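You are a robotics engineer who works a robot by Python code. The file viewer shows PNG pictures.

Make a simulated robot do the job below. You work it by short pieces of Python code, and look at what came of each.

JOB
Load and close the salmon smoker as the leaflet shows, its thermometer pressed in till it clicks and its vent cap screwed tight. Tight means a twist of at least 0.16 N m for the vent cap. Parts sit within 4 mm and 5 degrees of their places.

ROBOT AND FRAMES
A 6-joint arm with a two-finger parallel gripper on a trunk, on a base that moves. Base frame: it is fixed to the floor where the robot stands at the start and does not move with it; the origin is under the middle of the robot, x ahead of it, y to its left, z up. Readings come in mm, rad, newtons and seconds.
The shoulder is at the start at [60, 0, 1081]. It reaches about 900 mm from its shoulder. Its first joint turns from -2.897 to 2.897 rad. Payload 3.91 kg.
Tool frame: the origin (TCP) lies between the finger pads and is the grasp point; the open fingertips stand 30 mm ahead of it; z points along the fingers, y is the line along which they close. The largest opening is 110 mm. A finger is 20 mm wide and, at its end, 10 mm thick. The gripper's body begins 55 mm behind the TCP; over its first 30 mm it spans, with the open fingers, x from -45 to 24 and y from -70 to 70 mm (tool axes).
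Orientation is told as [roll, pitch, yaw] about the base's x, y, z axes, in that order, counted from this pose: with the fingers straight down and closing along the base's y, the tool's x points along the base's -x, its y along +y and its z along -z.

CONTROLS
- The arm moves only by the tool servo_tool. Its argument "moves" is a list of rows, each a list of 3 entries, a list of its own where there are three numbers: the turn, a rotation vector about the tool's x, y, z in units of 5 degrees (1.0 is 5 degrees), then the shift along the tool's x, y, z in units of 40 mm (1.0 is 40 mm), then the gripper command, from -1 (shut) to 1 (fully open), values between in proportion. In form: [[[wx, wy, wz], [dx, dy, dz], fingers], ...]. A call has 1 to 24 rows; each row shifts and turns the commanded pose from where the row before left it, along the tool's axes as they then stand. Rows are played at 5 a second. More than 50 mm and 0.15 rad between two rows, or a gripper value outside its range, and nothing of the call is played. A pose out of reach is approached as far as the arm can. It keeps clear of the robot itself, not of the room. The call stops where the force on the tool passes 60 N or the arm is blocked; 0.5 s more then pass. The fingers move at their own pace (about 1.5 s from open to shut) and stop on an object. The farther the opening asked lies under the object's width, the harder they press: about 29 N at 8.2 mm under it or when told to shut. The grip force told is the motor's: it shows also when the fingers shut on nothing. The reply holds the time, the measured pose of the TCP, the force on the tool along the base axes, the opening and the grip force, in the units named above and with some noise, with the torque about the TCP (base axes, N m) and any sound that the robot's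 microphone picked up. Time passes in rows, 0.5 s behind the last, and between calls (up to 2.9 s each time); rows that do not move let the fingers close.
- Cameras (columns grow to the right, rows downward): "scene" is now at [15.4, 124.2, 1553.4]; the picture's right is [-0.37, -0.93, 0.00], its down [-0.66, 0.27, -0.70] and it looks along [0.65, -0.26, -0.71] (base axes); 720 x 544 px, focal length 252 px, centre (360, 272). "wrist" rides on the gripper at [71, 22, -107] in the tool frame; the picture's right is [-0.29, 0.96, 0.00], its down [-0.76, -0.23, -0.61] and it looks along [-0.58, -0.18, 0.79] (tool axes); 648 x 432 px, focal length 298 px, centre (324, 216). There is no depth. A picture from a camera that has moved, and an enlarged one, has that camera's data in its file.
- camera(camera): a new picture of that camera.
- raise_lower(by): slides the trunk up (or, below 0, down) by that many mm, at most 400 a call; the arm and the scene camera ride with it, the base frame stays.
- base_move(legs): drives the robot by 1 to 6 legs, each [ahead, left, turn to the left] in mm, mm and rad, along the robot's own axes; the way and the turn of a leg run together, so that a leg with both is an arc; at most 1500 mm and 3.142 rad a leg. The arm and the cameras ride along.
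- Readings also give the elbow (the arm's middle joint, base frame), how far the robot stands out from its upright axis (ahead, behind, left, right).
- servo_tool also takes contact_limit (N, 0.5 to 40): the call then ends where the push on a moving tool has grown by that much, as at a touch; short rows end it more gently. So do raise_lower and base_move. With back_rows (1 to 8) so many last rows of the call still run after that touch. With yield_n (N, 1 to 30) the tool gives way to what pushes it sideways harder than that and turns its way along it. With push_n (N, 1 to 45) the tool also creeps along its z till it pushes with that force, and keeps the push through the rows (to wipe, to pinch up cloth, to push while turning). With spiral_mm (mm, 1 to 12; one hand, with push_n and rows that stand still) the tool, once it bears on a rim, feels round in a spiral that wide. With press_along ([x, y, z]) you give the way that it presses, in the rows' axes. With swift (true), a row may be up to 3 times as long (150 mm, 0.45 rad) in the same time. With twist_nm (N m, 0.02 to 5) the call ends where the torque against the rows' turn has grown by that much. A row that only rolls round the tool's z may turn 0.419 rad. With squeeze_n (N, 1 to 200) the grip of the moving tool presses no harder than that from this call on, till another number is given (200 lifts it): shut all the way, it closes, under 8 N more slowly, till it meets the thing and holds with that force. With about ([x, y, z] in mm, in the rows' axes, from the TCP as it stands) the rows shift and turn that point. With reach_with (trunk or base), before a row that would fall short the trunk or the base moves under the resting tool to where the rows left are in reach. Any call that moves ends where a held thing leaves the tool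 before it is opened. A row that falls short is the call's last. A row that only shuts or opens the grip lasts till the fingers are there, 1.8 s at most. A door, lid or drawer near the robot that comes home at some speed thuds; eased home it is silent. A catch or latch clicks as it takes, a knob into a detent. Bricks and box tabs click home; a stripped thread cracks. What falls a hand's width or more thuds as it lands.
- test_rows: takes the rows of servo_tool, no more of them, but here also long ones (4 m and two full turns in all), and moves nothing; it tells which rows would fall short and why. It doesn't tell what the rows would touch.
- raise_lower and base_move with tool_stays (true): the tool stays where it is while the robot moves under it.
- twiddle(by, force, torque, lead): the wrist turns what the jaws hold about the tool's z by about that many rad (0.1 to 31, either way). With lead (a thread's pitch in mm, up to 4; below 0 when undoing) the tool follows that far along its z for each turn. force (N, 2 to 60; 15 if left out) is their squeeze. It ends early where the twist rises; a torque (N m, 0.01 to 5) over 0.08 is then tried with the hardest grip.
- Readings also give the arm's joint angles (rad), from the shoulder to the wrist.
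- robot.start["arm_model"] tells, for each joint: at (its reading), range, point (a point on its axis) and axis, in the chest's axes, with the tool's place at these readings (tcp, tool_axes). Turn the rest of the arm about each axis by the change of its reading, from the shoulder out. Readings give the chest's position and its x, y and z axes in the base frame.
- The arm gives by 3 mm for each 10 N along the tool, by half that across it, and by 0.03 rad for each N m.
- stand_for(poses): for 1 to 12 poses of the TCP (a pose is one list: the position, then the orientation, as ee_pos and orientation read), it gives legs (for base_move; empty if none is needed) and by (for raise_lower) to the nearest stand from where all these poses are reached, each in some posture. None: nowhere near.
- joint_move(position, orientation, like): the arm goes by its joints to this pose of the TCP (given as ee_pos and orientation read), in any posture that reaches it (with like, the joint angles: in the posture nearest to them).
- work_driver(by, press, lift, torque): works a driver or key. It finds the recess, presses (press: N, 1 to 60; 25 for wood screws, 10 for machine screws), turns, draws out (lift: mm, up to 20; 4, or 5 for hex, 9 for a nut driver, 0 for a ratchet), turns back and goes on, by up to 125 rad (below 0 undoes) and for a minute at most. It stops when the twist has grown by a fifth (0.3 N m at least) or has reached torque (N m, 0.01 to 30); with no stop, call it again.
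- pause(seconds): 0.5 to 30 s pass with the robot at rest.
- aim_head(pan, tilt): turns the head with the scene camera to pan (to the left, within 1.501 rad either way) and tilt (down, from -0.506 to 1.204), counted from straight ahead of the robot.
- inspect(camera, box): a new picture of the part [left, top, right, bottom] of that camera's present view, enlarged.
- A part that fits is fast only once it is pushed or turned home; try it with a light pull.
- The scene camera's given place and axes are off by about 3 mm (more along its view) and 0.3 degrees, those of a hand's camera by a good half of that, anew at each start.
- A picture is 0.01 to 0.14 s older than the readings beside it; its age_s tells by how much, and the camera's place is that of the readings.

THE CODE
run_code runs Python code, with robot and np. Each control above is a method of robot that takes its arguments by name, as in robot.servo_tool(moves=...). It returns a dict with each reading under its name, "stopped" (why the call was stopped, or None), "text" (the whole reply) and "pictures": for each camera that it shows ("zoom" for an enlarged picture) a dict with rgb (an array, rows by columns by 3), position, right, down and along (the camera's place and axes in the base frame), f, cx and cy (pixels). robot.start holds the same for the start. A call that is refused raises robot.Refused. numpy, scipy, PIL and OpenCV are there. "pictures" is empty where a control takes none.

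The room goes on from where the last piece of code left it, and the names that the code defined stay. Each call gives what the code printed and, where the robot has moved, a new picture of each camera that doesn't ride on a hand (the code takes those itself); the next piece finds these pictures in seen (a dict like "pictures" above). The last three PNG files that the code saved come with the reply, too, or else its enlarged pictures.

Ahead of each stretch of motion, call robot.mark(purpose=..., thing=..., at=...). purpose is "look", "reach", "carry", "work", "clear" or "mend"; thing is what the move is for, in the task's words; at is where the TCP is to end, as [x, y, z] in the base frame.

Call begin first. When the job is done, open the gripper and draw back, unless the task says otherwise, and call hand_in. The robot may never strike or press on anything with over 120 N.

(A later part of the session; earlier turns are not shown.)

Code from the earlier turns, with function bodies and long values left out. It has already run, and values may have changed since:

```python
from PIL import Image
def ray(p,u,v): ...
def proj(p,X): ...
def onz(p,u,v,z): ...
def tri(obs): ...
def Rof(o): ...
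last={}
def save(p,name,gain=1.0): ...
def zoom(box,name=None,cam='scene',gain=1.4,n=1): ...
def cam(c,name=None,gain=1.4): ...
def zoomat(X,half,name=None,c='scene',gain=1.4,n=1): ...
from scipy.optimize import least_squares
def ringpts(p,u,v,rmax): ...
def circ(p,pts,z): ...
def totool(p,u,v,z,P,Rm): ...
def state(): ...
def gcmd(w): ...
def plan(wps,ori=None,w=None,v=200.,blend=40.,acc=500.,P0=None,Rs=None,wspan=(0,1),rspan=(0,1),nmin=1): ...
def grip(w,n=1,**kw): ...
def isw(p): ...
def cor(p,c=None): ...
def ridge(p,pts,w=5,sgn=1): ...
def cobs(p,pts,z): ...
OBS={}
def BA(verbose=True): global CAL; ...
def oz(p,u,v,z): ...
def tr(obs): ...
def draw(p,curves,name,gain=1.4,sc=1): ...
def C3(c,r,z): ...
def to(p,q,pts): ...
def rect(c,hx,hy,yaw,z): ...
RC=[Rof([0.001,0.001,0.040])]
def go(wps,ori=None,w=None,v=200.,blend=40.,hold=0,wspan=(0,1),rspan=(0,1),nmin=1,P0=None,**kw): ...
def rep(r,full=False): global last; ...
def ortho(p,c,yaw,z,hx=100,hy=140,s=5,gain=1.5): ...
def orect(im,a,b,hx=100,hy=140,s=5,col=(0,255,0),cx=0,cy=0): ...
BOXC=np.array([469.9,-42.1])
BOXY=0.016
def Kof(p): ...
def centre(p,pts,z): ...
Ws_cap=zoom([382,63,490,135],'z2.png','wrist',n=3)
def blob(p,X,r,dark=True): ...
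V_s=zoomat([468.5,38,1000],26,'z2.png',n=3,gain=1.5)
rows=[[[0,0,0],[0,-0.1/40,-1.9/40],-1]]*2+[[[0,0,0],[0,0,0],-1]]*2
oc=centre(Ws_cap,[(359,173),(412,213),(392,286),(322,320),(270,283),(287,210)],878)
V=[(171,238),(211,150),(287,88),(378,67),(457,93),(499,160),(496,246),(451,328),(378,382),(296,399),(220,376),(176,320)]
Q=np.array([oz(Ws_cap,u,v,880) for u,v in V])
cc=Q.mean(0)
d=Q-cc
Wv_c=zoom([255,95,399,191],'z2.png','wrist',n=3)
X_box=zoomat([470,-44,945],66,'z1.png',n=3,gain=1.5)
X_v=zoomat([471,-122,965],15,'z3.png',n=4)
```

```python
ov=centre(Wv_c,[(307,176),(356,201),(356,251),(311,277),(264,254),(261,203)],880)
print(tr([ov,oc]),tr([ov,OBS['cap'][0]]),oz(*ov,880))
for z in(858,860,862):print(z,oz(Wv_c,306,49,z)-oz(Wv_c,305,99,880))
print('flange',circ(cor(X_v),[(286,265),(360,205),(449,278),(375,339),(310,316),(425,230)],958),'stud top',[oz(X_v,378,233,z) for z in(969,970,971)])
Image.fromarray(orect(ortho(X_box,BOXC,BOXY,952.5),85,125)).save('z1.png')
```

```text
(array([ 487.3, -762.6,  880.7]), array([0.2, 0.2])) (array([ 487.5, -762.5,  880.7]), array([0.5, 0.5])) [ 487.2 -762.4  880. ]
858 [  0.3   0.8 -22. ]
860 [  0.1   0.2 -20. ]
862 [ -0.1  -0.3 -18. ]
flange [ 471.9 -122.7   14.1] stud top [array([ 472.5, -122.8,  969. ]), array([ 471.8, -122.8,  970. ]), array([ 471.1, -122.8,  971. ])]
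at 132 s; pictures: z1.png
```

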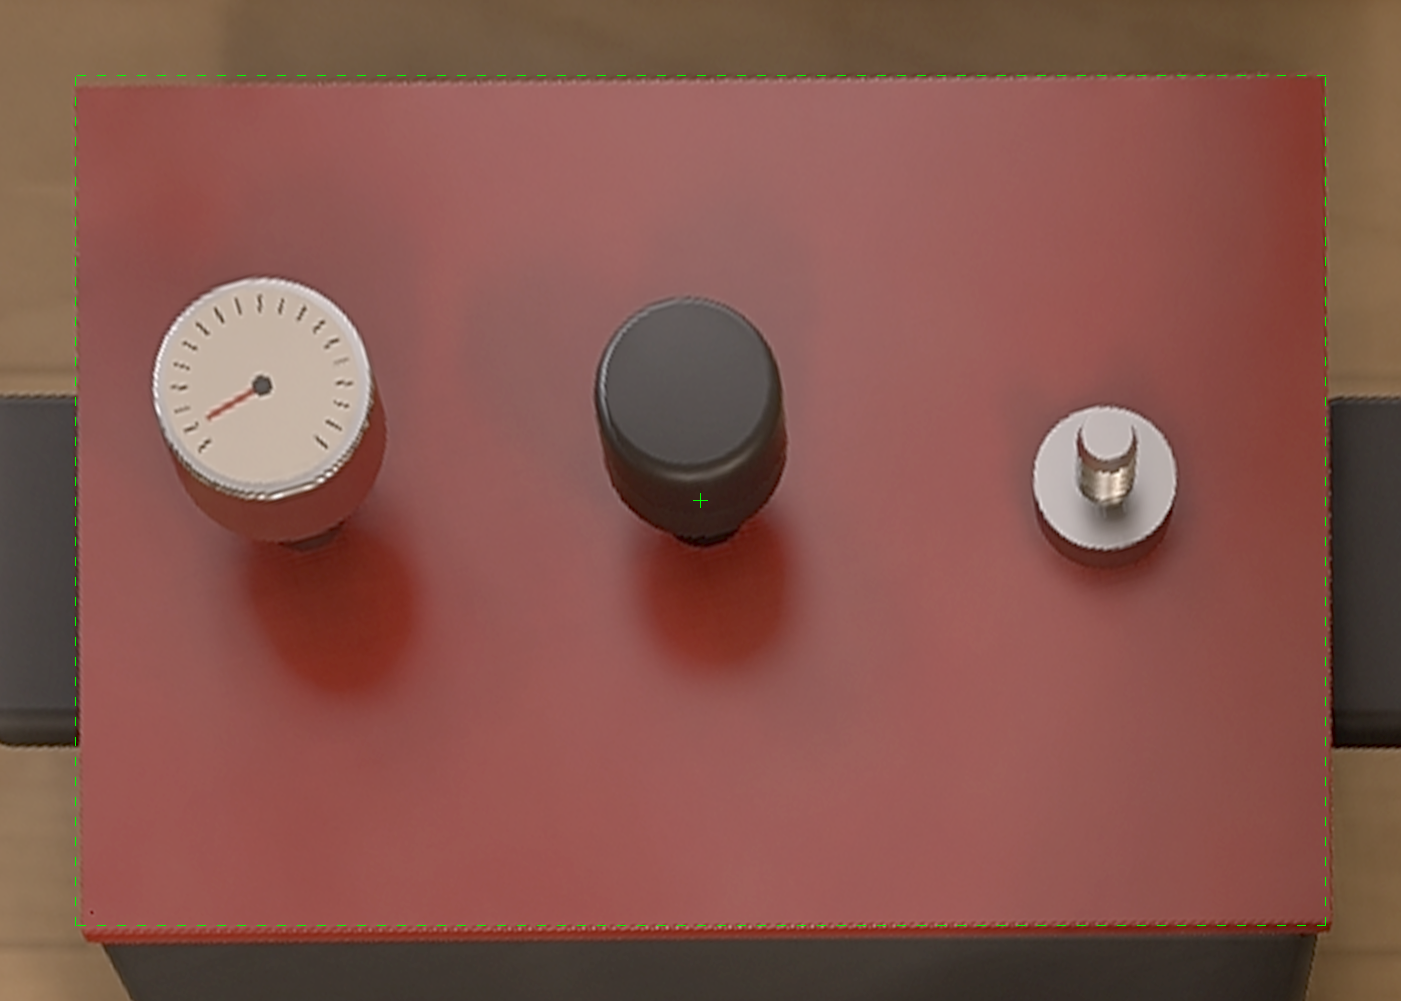

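```python
go([[487.4,-762.3,922],[487.4,-762.3,895.5]],[0,0,1.508],v=80,blend=3)
grip(0,squeeze_n=200);Cap_pose=state()
Ww_c=zoom([255,115,399,211],'z1.png','wrist',n=2)
robot.mark(purpose='carry',thing='vent cap',at=[471.8,-122.7,1003])
go([[487.4,-762.3,985],[471.8,-122.7,1052],[471.8,-122.7,1016]],[0,0,3.1],blend=[45,18],rspan=(.06,.9),v=235)
Wx=cam('wrist','w.png')
Wx_c=zoom([255,105,399,201],'z2.png','wrist',n=2)
Y_v=zoomat([471,-122,985],24,'z3.png',n=3,gain=1.5)
print(last['text'])
```

```text
time: 132.9 | ee_pos: [486.9, -761.8, 893.7] | orientation: [-0.003, -0.001, 1.51] | force: [0.4, -1.1, 0.1] | torque: [0.02, 0.04, -0.02] | grip_width: 50.4 | grip_force: 0.0
time: 133.7 | ee_pos: [488.3, -761.9, 894.0] | orientation: [-0.002, -0.002, 1.51] | force: [0.0, 0.9, 1.5] | mean force: [-0.03, -0.32, 0.35] | torque: [-0.02, -0.01, 0.02] | grip_width: 30.5 | grip_force: 28.6
time: 138.5 | ee_pos: [471.2, -123.7, 1017.2] | orientation: [-0.002, -0.002, 3.096] | force: [-0.4, 1.0, -1.0] | torque: [0.01, -0.01, 0.04] | grip_width: 30.5 | grip_force: 29.0
time: 138.5
ee_pos: [471.2, -123.7, 1017.2]
orientation: [-0.002, -0.002, 3.096]
force: [-0.4, 1.0, -1.0]
torque: [0.01, -0.01, 0.04]
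grip_width: 30.5
grip_force: 29.0
joint angles: [-0.405, 0.454, 0.0, 1.662, 0.002, 1.026, -2.697]
elbow: [222.7, -229.5, 1421.1]
joints allow a turn about the tool's z of: [5.585, -0.175]
trunk travel left (down, up): [-521.0, 69.0]
robot x, y, heading: [37.9, -281.0, -0.006]
stands out: [531.0, 296.0, 296.0, 296.0]
chest position: [40.2, -281.0, 1079.7]
chest axes: [[1.0, -0.003, -0.0006], [0.003, 1.0, -0.0008], [0.0006, 0.0008, 1.0]]
head pan, tilt: [0.302, 0.901]
at 139 s; pictures: scene, w.png, z2.png, z3.png
```

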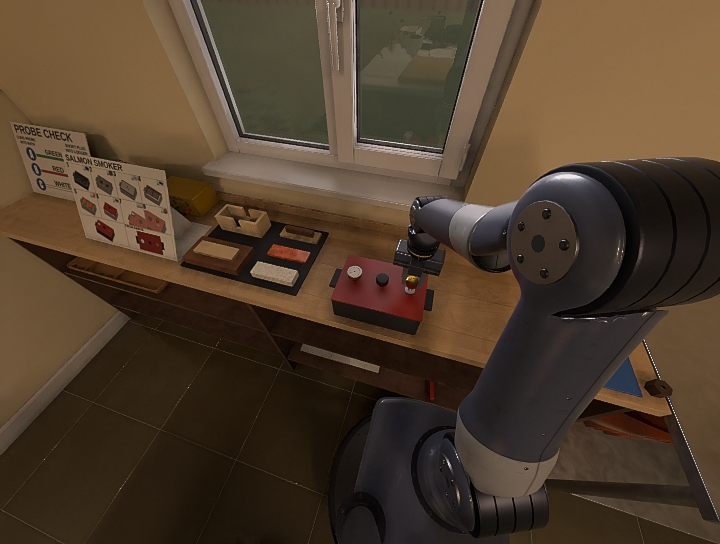

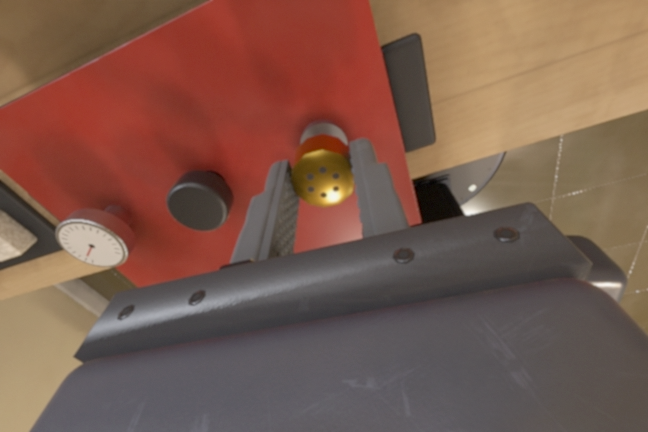

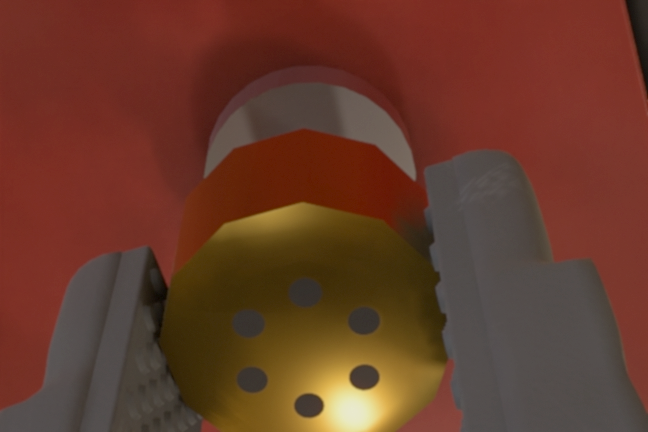

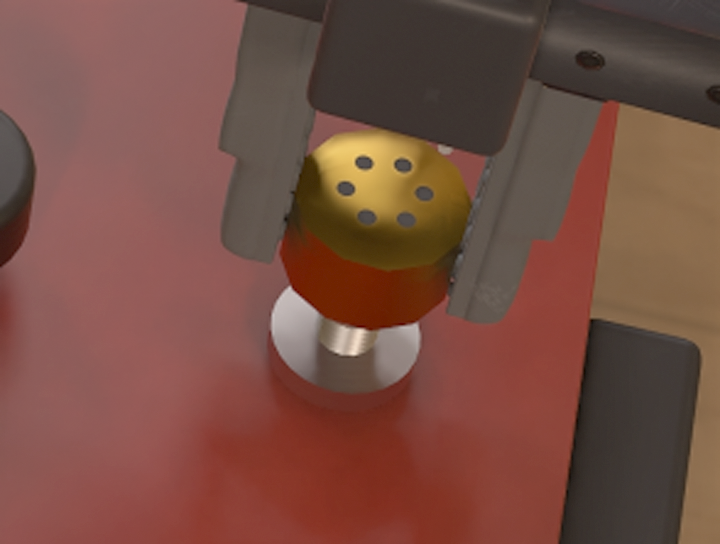

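```python
o1=centre(Wx_c,[(305,292),(363,320),(364,376),(309,405),(252,379),(248,323)],1004)
o2=centre(Y_v,[(364,162),(403,165),(424,194),(406,220),(367,217),(346,188)],1004)
Xc,res=tr([o1,o2]);print(Xc,res)
P,Rm=state();print('in tool',Rm.T@(Xc-P))
f1=[(205,178),(215,137),(247,102),(280,86),(312,82),(350,90),(385,113),(408,146),(416,180)]
f2=[(270,325),(280,355),(305,380),(350,393),(390,384),(413,363),(420,340),(278,299)]
def circr(p,pts,z,r):
    Pp=np.array([onz(p,u,v,z)[:2] for u,v in pts]);c=circ(p,pts,z)
    return least_squares(lambda x:np.linalg.norm(Pp-x,axis=1)-r,c[:2]).x,c[2].round(1)
for z in(957,958,959):print(z,circr(cor(Wx_c),f1,z,14),circr(cor(Y_v),f2,z,14))
```

```text
[ 472.4 -123.6 1002.3] [0.7 0.7]
in tool [ 1.2 -0.1 14.9]
957 (array([ 470.3, -123.7]), np.float64(14.0)) (array([ 472.6, -122.6]), np.float64(14.1))
958 (array([ 470.7, -123.8]), np.float64(13.9)) (array([ 471.9, -122.6]), np.float64(14.0))
959 (array([ 471., -124.]), np.float64(13.9)) (array([ 471.2, -122.6]), np.float64(14.0))
at 139 s; pictures: none, as the robot has not moved
```

```python
go([[470.0,-123.4,1014],[470.0,-123.4,994]],None,v=15,blend=1,contact_limit=4)
Y_v=zoomat([471,-122,985],24,'z3.png',n=3,gain=1.5)
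Wx_c=zoom([255,105,399,201],'z2.png','wrist',n=2)
```

```text
time: 140.4 | ee_pos: [470.2, -123.9, 999.2] | orientation: [-0.002, -0.002, 3.096] | force: [0.8, 1.6, -1.8] | torque: [0.06, -0.01, -0.03] | grip_width: 30.5 | grip_force: 28.9 | stopped in row 7: the force on the tool changed by as much as was asked; the commanded pose now lies on the row's line, as far along as the tool got
at 140 s; pictures: scene, z3.png, z2.png
```

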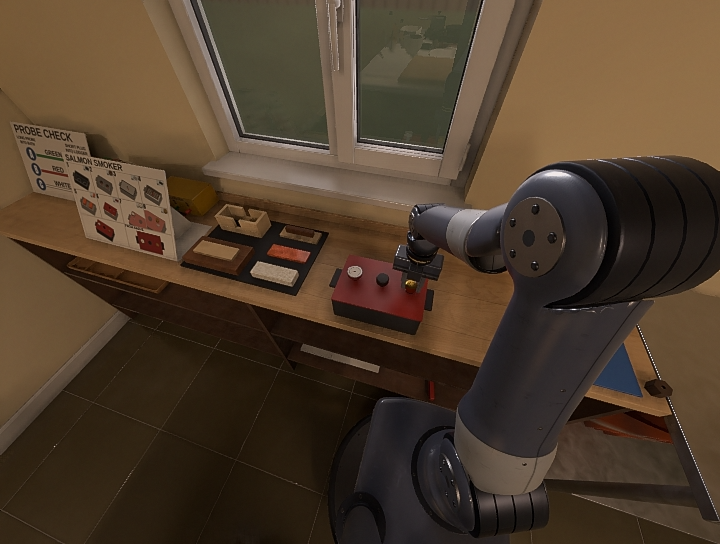

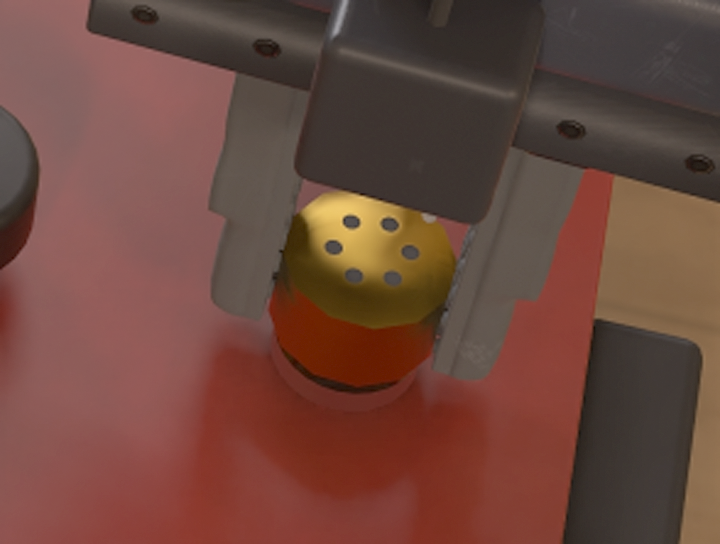

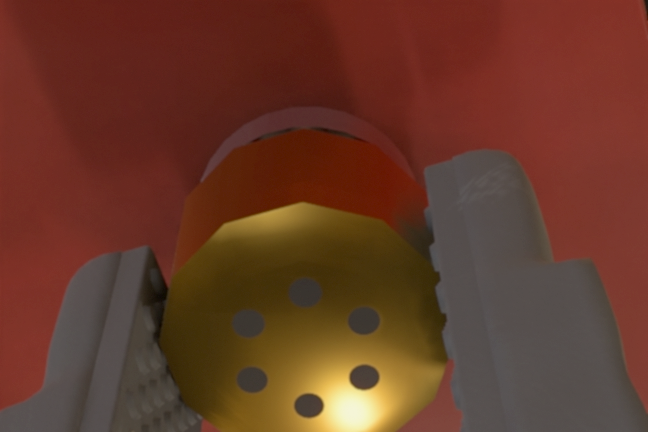

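```python
robot.mark(purpose='work',thing='vent cap',at=[470.5,-123.5,994])
u5=np.radians(5)
rows=[[[0,0,0],[0,0,0],-1]]+[[[0,0,a/u5],[0,0,0],-1] for a in [.12,.22]+[.3]*16+[.2,.1]]
try: r=robot.servo_tool(moves=rows,push_n=5,twist_nm=0.2,about=[0.6,0,0])
except robot.Refused as e:
    print('refused',e); r=robot.servo_tool(moves=rows,push_n=5,twist_nm=0.2)
rep(r,True)
Y_v=zoomat([471,-122,985],24,'z3.png',n=3,gain=1.5)
Wx_c=zoom([255,105,399,201],'z2.png','wrist',n=2)
```

```text
time: 145.0
ee_pos: [471.2, -124.3, 998.1]
orientation: [0.001, -0.001, -2.341]
force: [0.8, -2.2, 6.5]
torque: [0.0, -0.01, 0.01]
grip_width: 30.5
grip_force: 29.3
joint angles: [-0.405, 0.485, 0.0, 1.684, -0.002, 0.974, 2.742]
elbow: [229.6, -225.2, 1419.7]
joints allow a turn about the tool's z of: [0.175, -5.76]
trunk travel left (down, up): [-521.0, 69.0]
robot x, y, heading: [37.9, -281.0, -0.006]
stands out: [522.0, 296.0, 296.0, 296.0]
chest position: [40.0, -281.2, 1079.8]
chest axes: [[1.0, -0.003, -0.0004], [0.003, 1.0, -0.0006], [0.0004, 0.0006, 1.0]]
head pan, tilt: [0.302, 0.901]
at 145 s; pictures: scene, z3.png, z2.png
```

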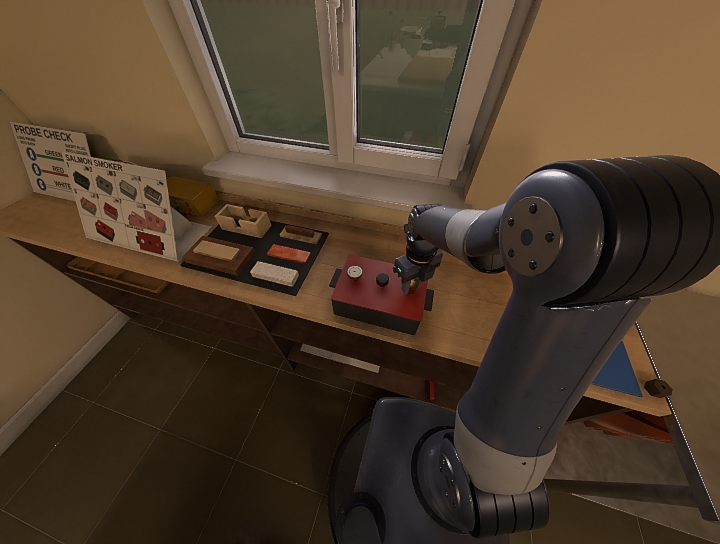

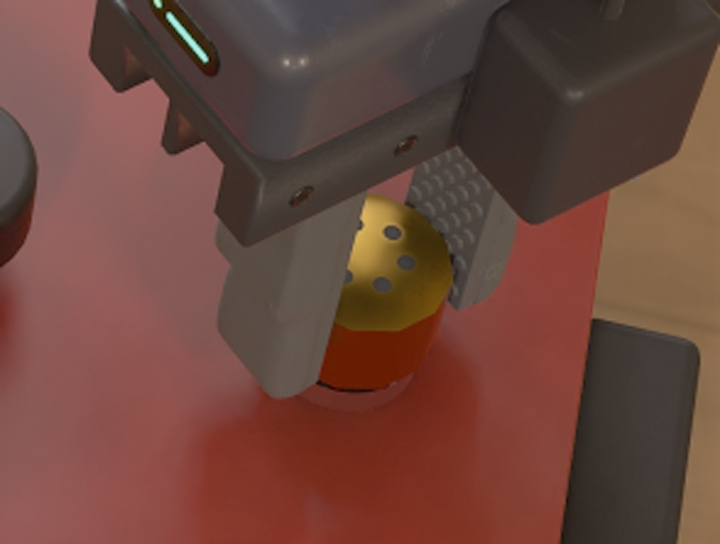

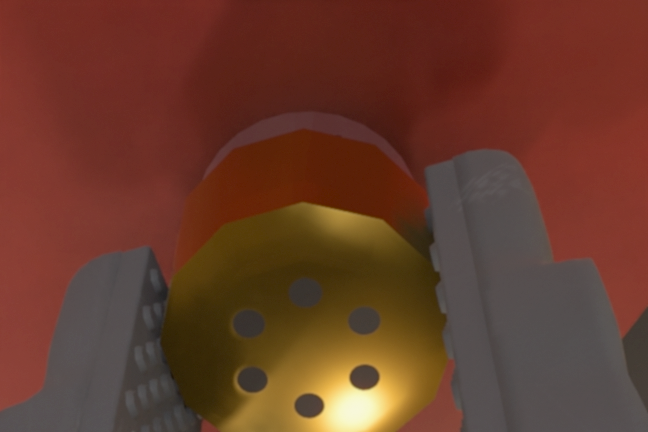

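```python
def wind(total=5.236):
    g=gcmd(40);prof=np.array([.2,.36]+[.41]*10+[.36,.2]);prof*=total/prof.sum()
    rows=[[[0,0,0],[0,0,-1.5/40],g],[[0,0,0],[0,0,0],g]]+[[[0,0,-a/u5],[0,0,0],g] for a in prof]
    rep(robot.servo_tool(moves=rows))
    rep(robot.servo_tool(moves=[[[0,0,0],[0,0,0],-1]],squeeze_n=9))
def stroke(total=5.236,tw=0.09):
    prof=np.array([.1,.2]+[.25]*19+[.18,.08]);prof*=total/prof.sum()
    return rep(robot.servo_tool(moves=[[[0,0,a/u5],[0,0,0],-1] for a in prof],push_n=3,twist_nm=tw))
wind()
Wa1=zoom([255,105,399,201],'z1.png','wrist',n=1)
stroke()
Y_v=zoomat([471,-122,985],24,'z3.png',n=3,gain=1.5)
Wx_c=zoom([255,105,399,201],'z2.png','wrist',n=2)
```

```text
time: 148.8 | ee_pos: [469.9, -122.2, 996.3] | orientation: [0.003, -0.001, 2.898] | force: [0.5, -0.1, -1.3] | torque: [0.0, 0.04, 0.01] | grip_width: 39.4 | grip_force: 0.1
time: 149.7 | ee_pos: [469.6, -122.7, 996.4] | orientation: [0.001, 0.004, 2.894] | force: [0.2, 1.1, -0.4] | mean force: [0.01, 0.67, -0.11] | torque: [0.09, -0.04, -0.03] | grip_width: 31.6 | grip_force: 8.0
time: 154.7 | ee_pos: [469.0, -122.4, 995.0] | orientation: [0.005, 0.0, -2.342] | force: [-1.8, -2.5, 4.4] | torque: [-0.08, 0.01, 0.05] | grip_width: 31.6 | grip_force: 7.8
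at 155 s; pictures: scene, z1.png, z3.png, z2.png
```

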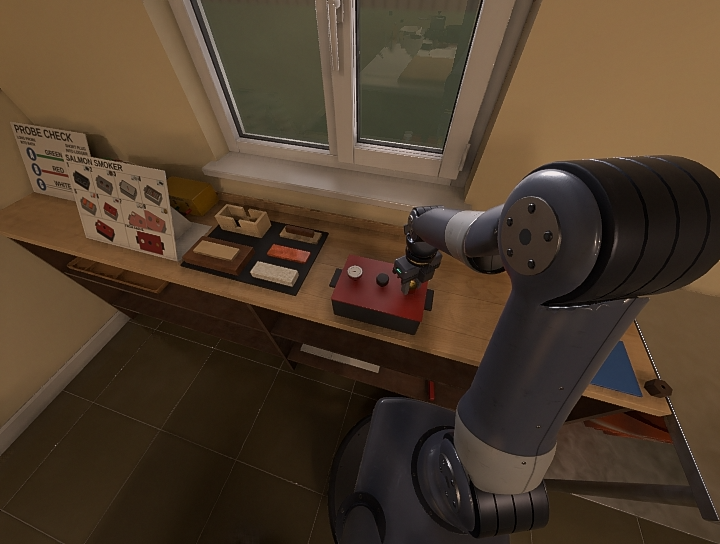

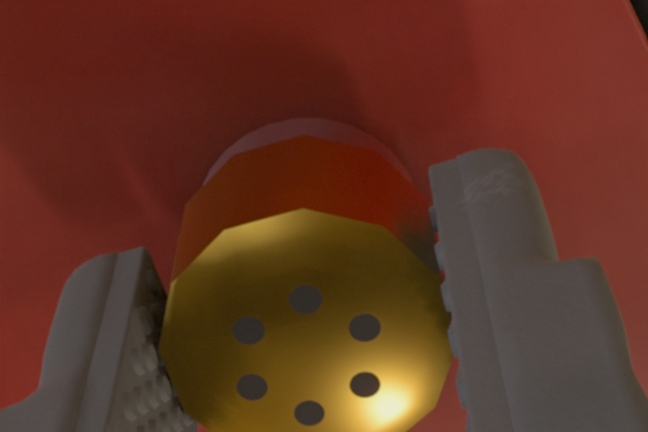

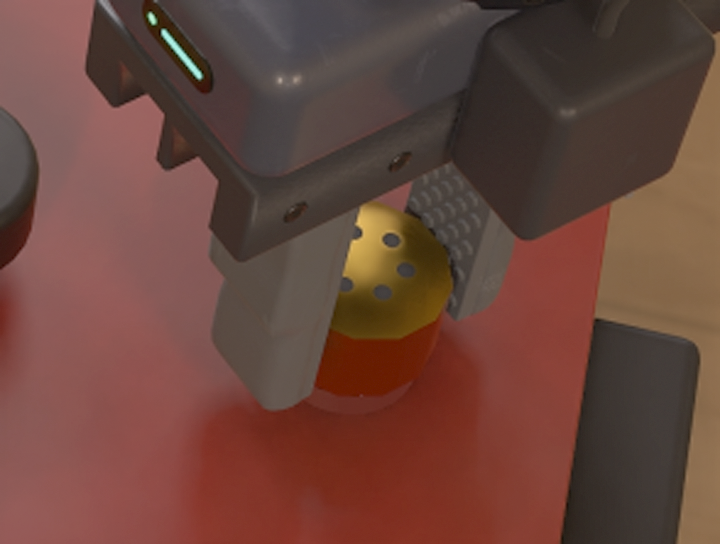

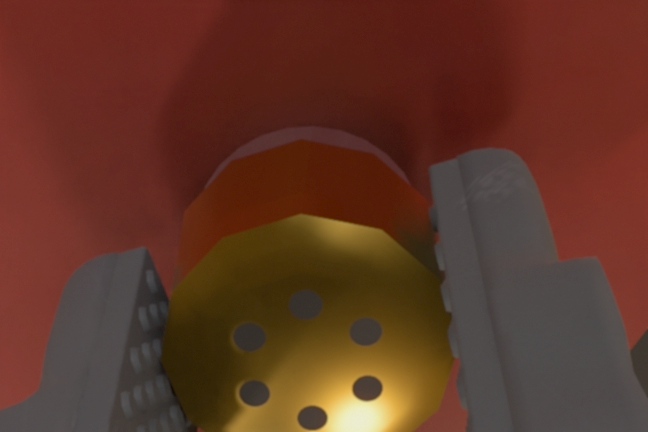

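```python
def capz(p,u,v,x=471.3):
    q=cor(p);d=ray(q,u,v);return q['position']+d*(x-q['position'][0])/d[0]
print(capz(Y_v,368.5,262.5))
wind()
stroke()
Y_v=zoomat([471,-122,985],24,'z3.png',n=3,gain=1.5)
Wx_c=zoom([255,105,399,201],'z2.png','wrist',n=2)
```

```text
[ 471.3 -123.6  981.6]
time: 158.3 | ee_pos: [468.8, -122.2, 995.5] | orientation: [0.001, 0.002, 2.901] | force: [-0.1, -0.3, 0.3] | torque: [0.04, -0.02, -0.01] | grip_width: 39.7 | grip_force: 0.0
time: 159.6 | ee_pos: [469.1, -122.3, 995.3] | orientation: [0.002, 0.001, 2.897] | force: [1.0, 1.5, 1.1] | mean force: [0.22, 0.56, 0.13] | torque: [0.04, 0.0, 0.0] | grip_width: 31.5 | grip_force: 8.5
time: 164.6 | ee_pos: [469.9, -123.2, 993.2] | orientation: [0.0, 0.001, -2.338] | force: [0.7, -0.8, 2.2] | torque: [0.01, 0.0, -0.01] | grip_width: 31.5 | grip_force: 8.5
at 165 s; pictures: scene, z3.png, z2.png
```

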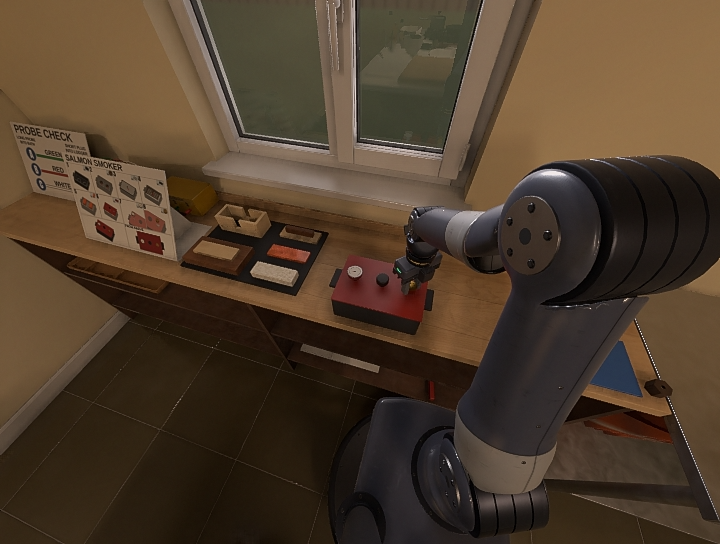

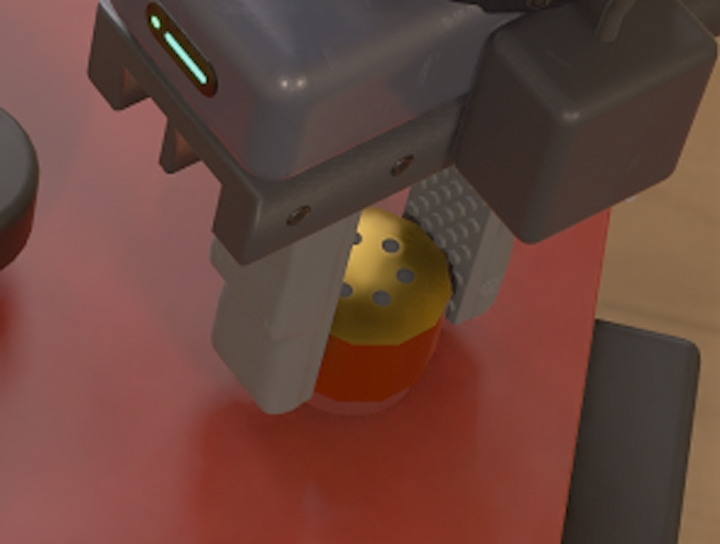

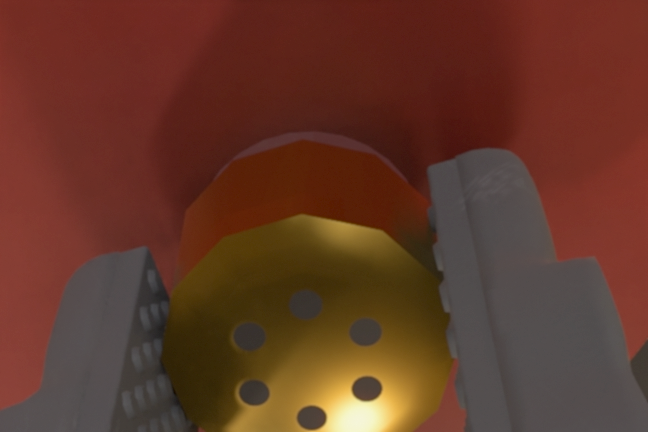

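```python
print(capz(Y_v,367.8,268))
wind()
stroke()
Y_v=zoomat([471,-122,985],24,'z3.png',n=3,gain=1.5)
Wx_c=zoom([255,105,399,201],'z2.png','wrist',n=2)
```

```text
[ 471.3 -123.7  980. ]
time: 168.1 | ee_pos: [469.7, -123.0, 993.7] | orientation: [0.004, 0.002, 2.903] | force: [0.0, 0.1, -0.8] | torque: [-0.01, 0.0, 0.02] | grip_width: 40.2 | grip_force: 0.0
time: 169.5 | ee_pos: [469.1, -122.5, 994.1] | orientation: [0.005, 0.0, 2.894] | force: [0.2, 2.0, 0.9] | mean force: [0.18, 0.36, 0.48] | torque: [0.03, -0.02, 0.02] | grip_width: 31.4 | grip_force: 9.0
time: 172.6 | ee_pos: [470.6, -124.5, 993.2] | orientation: [-0.003, -0.003, 0.228] | force: [-0.2, 0.8, -0.2] | torque: [0.11, 0.0, -0.04] | grip_width: 31.4 | grip_force: 8.7 | stopped in row 13: the torque grew by the amount asked; the commanded pose is now the measured one
at 173 s; pictures: scene, z3.png, z2.png
```

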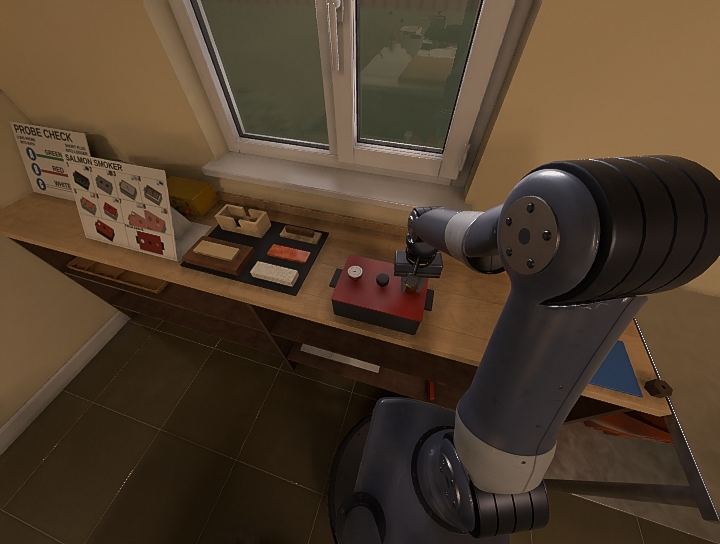

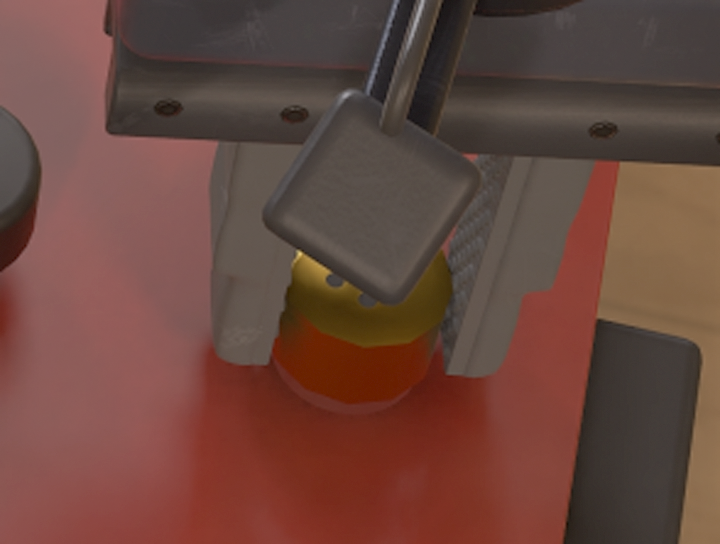

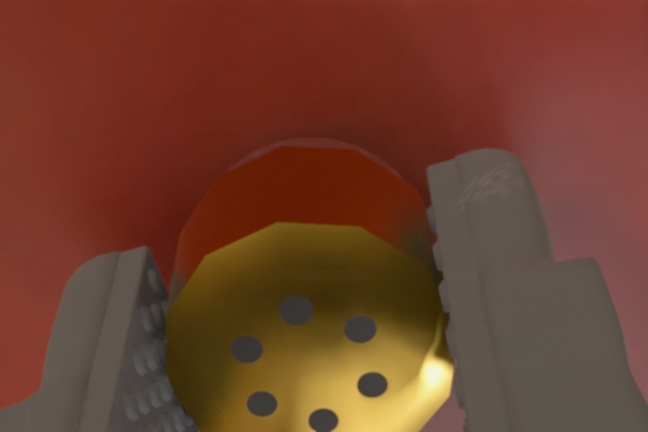

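```python
still=[[0,0,0],[0,0,0],-1]
rows=[still]*2+[[[0,0,0.015/u5],[0,0,0],-1]]*6+[still]*2
r=rep(robot.servo_tool(moves=rows,squeeze_n=200,twist_nm=0.26))
Wx_c2=zoom([255,105,399,201],'z2.png','wrist',n=2)
```

```text
time: 175.1 | ee_pos: [470.8, -124.4, 993.1] | orientation: [-0.003, -0.001, 0.147] | force: [0.4, 1.8, -1.0] | mean force: [0.11, 1.7, -0.07] | torque: [0.04, 0.0, 0.1] | grip_width: 30.9 | grip_force: 28.1
at 175 s; pictures: scene, z2.png
```

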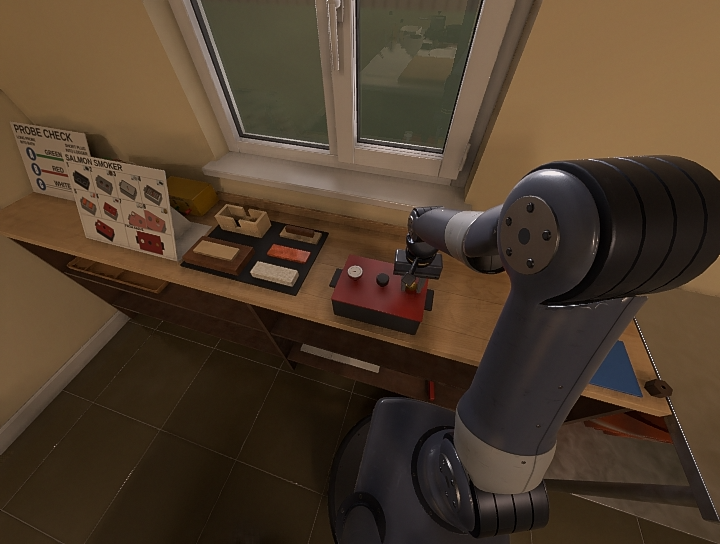

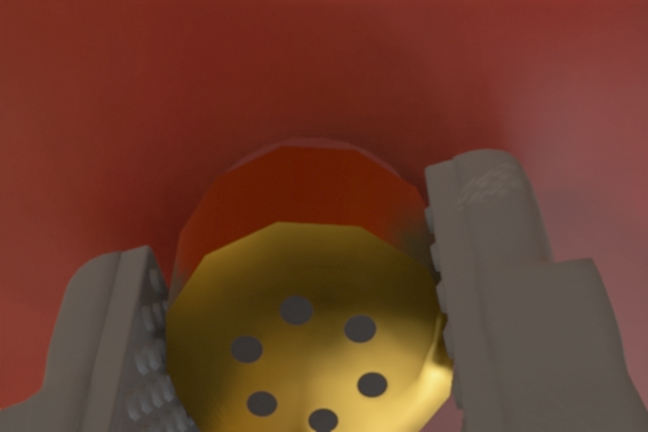

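```python
rows=[[[0,0,0.02/u5],[0,0,0],-1]]*8+[still]*1
r=rep(robot.servo_tool(moves=rows,twist_nm=0.17))
Wx_c2=zoom([255,105,399,201],'z2.png','wrist',n=2)
Z_box=zoomat([470,-44,945],66,None,n=3,gain=1.5)
Image.fromarray(orect(ortho(Z_box,BOXC,BOXY,952.5),85,125)).save('z1.png')
```

```text
time: 178.6 | ee_pos: [471.4, -123.4, 992.8] | orientation: [-0.007, 0.001, -0.009] | force: [0.2, 1.4, -0.2] | torque: [0.03, -0.03, 0.22] | grip_width: 30.9 | grip_force: 28.4
at 179 s; pictures: scene, z2.png, z1.png
```

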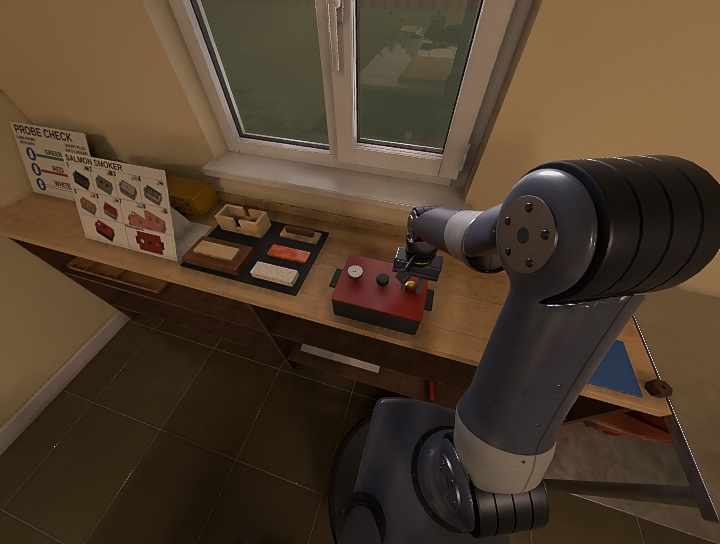

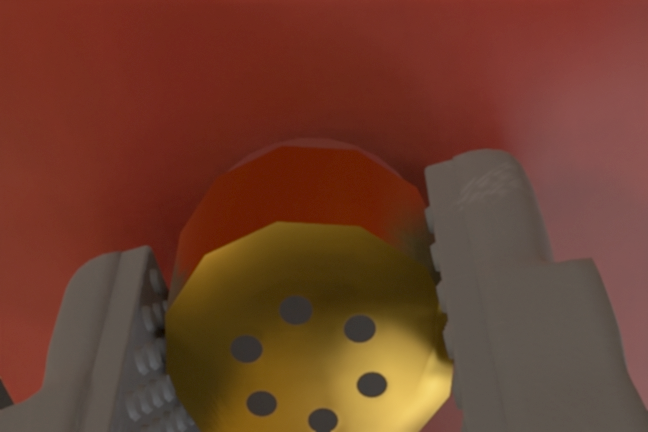

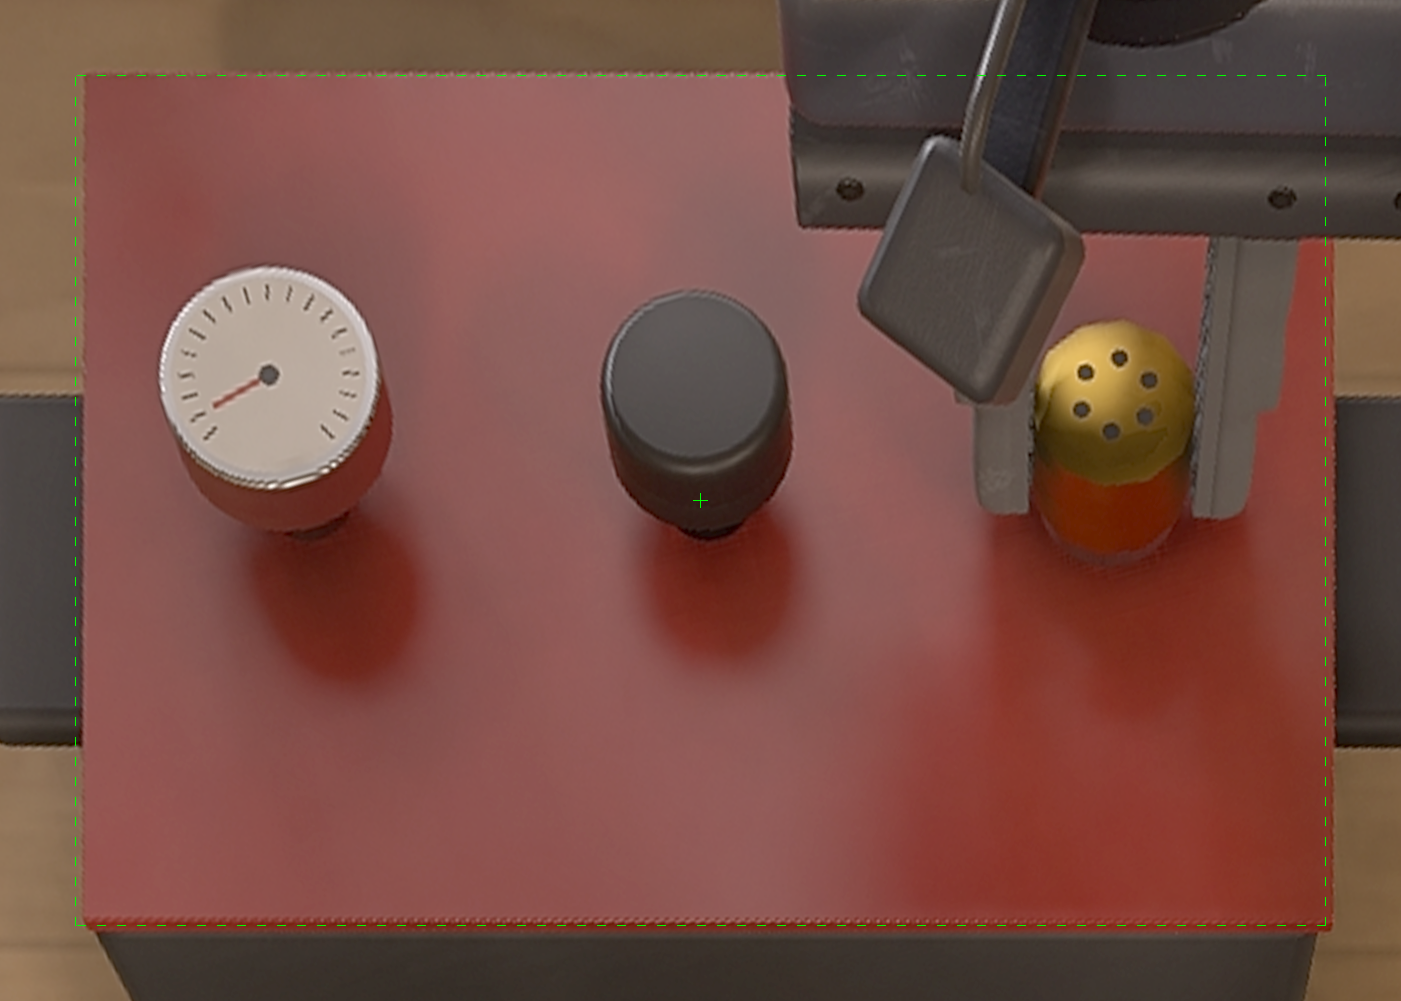

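```python
T=[]
for i in range(4):
    r=robot.pause(seconds=0.5);T.append(r['torque'][2])
rep(r);print(T,np.mean(T))
```

```text
time: 180.7 | ee_pos: [471.4, -123.3, 992.8] | orientation: [-0.009, 0.003, -0.011] | force: [0.6, 2.7, 0.3] | mean force: [0.57, 1.98, 0.02] | torque: [-0.05, 0.04, 0.14] | grip_width: 30.9 | grip_force: 28.4
[0.2, 0.15, 0.14, 0.14] 0.1575
at 181 s; pictures: scene
```

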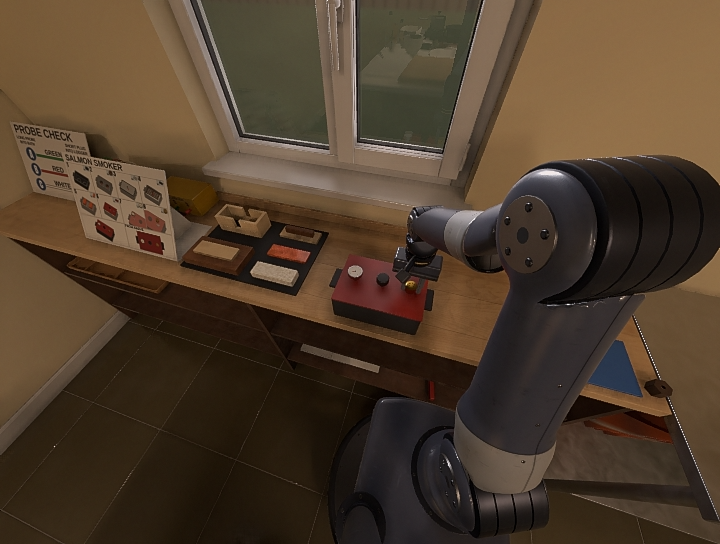

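```python
rows=[[[0,0,0.018/u5],[0,0,0],-1]]*5
r=rep(robot.servo_tool(moves=rows,twist_nm=0.2))
T=[r['torque'][2]]
for i in range(2):
    r=robot.pause(seconds=0.5);T.append(r['torque'][2])
rep(r);print(T)
Wx_c2=zoom([255,105,399,201],'z2.png','wrist',n=2)
```

```text
time: 182.7 | ee_pos: [471.0, -123.1, 992.8] | orientation: [-0.008, 0.004, -0.105] | force: [0.1, 1.4, 0.3] | torque: [0.03, 0.0, 0.27] | grip_width: 30.9 | grip_force: 28.3
time: 183.7 | ee_pos: [471.0, -123.1, 992.8] | orientation: [-0.008, 0.004, -0.105] | force: [-0.1, 1.7, -0.2] | mean force: [0.6, 2.11, 0.15] | torque: [0.08, 0.03, 0.24] | grip_width: 30.9 | grip_force: 27.6
[0.27, 0.29, 0.24]
at 184 s; pictures: scene, z2.png
```

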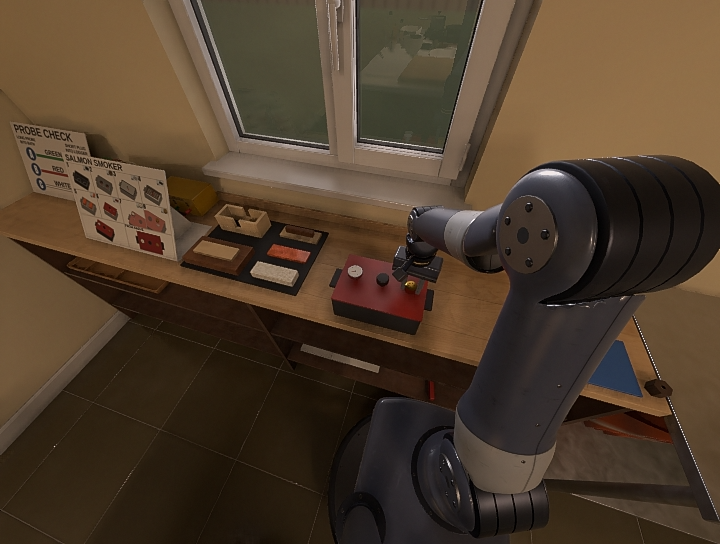

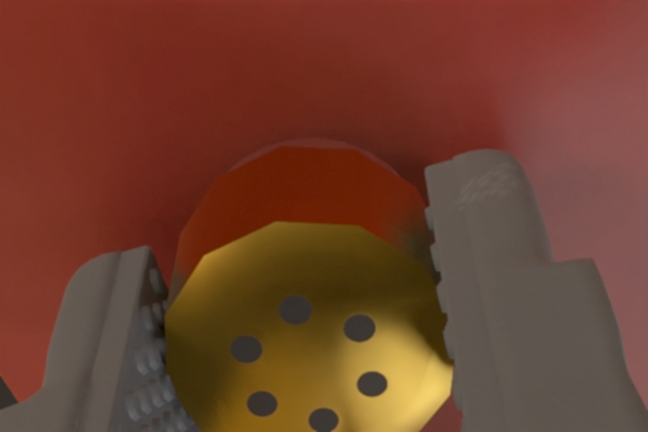

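```python
RC[0]=state()[1]
robot.mark(purpose='clear',thing='vent cap',at=[450,-230,1130])
grip(46)
go([[471,-123,1060],[450,-230,1130]],None,110,blend=30,wspan=(.3,1))
Z_box=zoomat([470,-44,945],66,'z2.png',n=3,gain=1.5)
Image.fromarray(orect(ortho(Z_box,BOXC,BOXY,952.5),85,125)).save('z1.png')
Wz=cam('wrist','w.png')
```

```text
time: 184.2 | ee_pos: [471.0, -123.7, 993.3] | orientation: [-0.007, 0.004, -0.113] | force: [-0.5, 0.2, 0.9] | mean force: [0.26, 0.38, -0.28] | torque: [-0.01, -0.01, -0.02] | grip_width: 45.7 | grip_force: 0.1
time: 186.2 | ee_pos: [448.7, -231.3, 1130.4] | orientation: [-0.005, -0.001, -0.115] | force: [-1.2, -0.3, -0.3] | torque: [-0.02, 0.01, -0.02] | grip_width: 110.0 | grip_force: 0.3
at 186 s; pictures: scene, z2.png, z1.png, w.png
```

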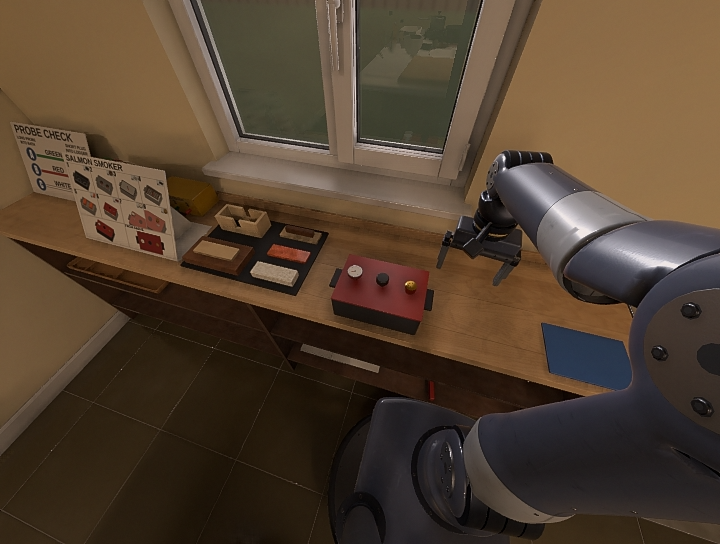

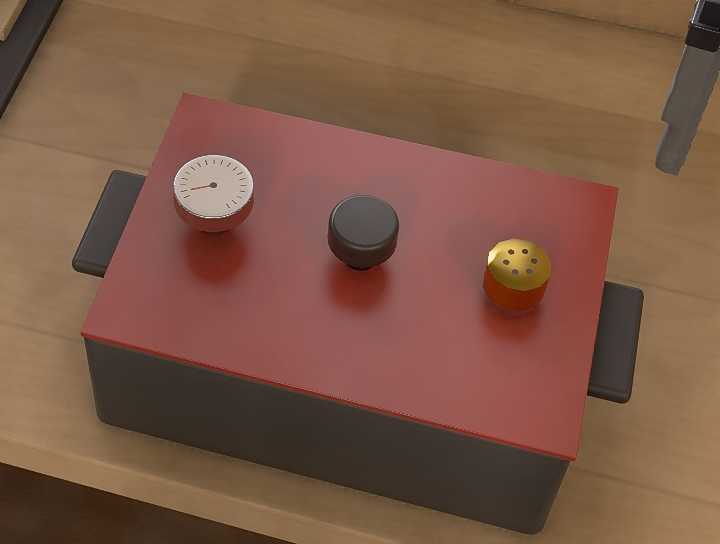

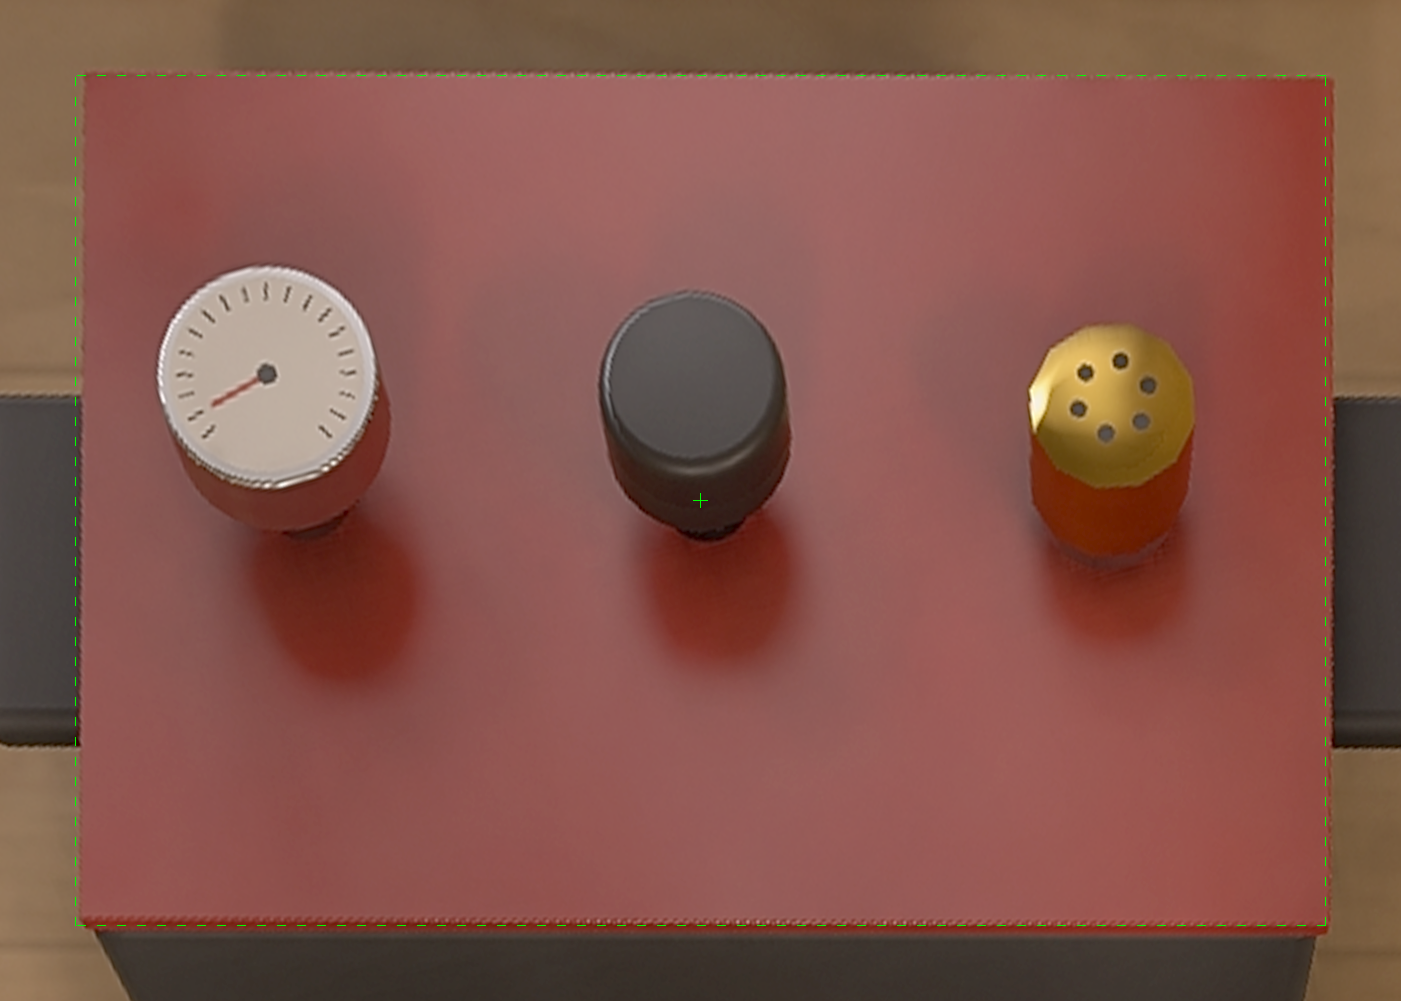

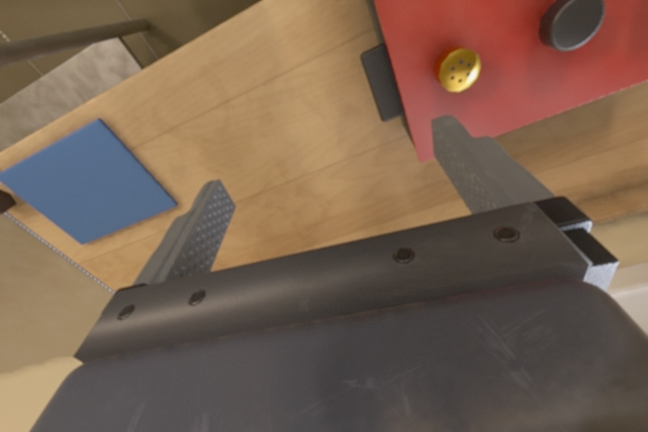

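Request:
hand_in()

```text
Handed in.
```

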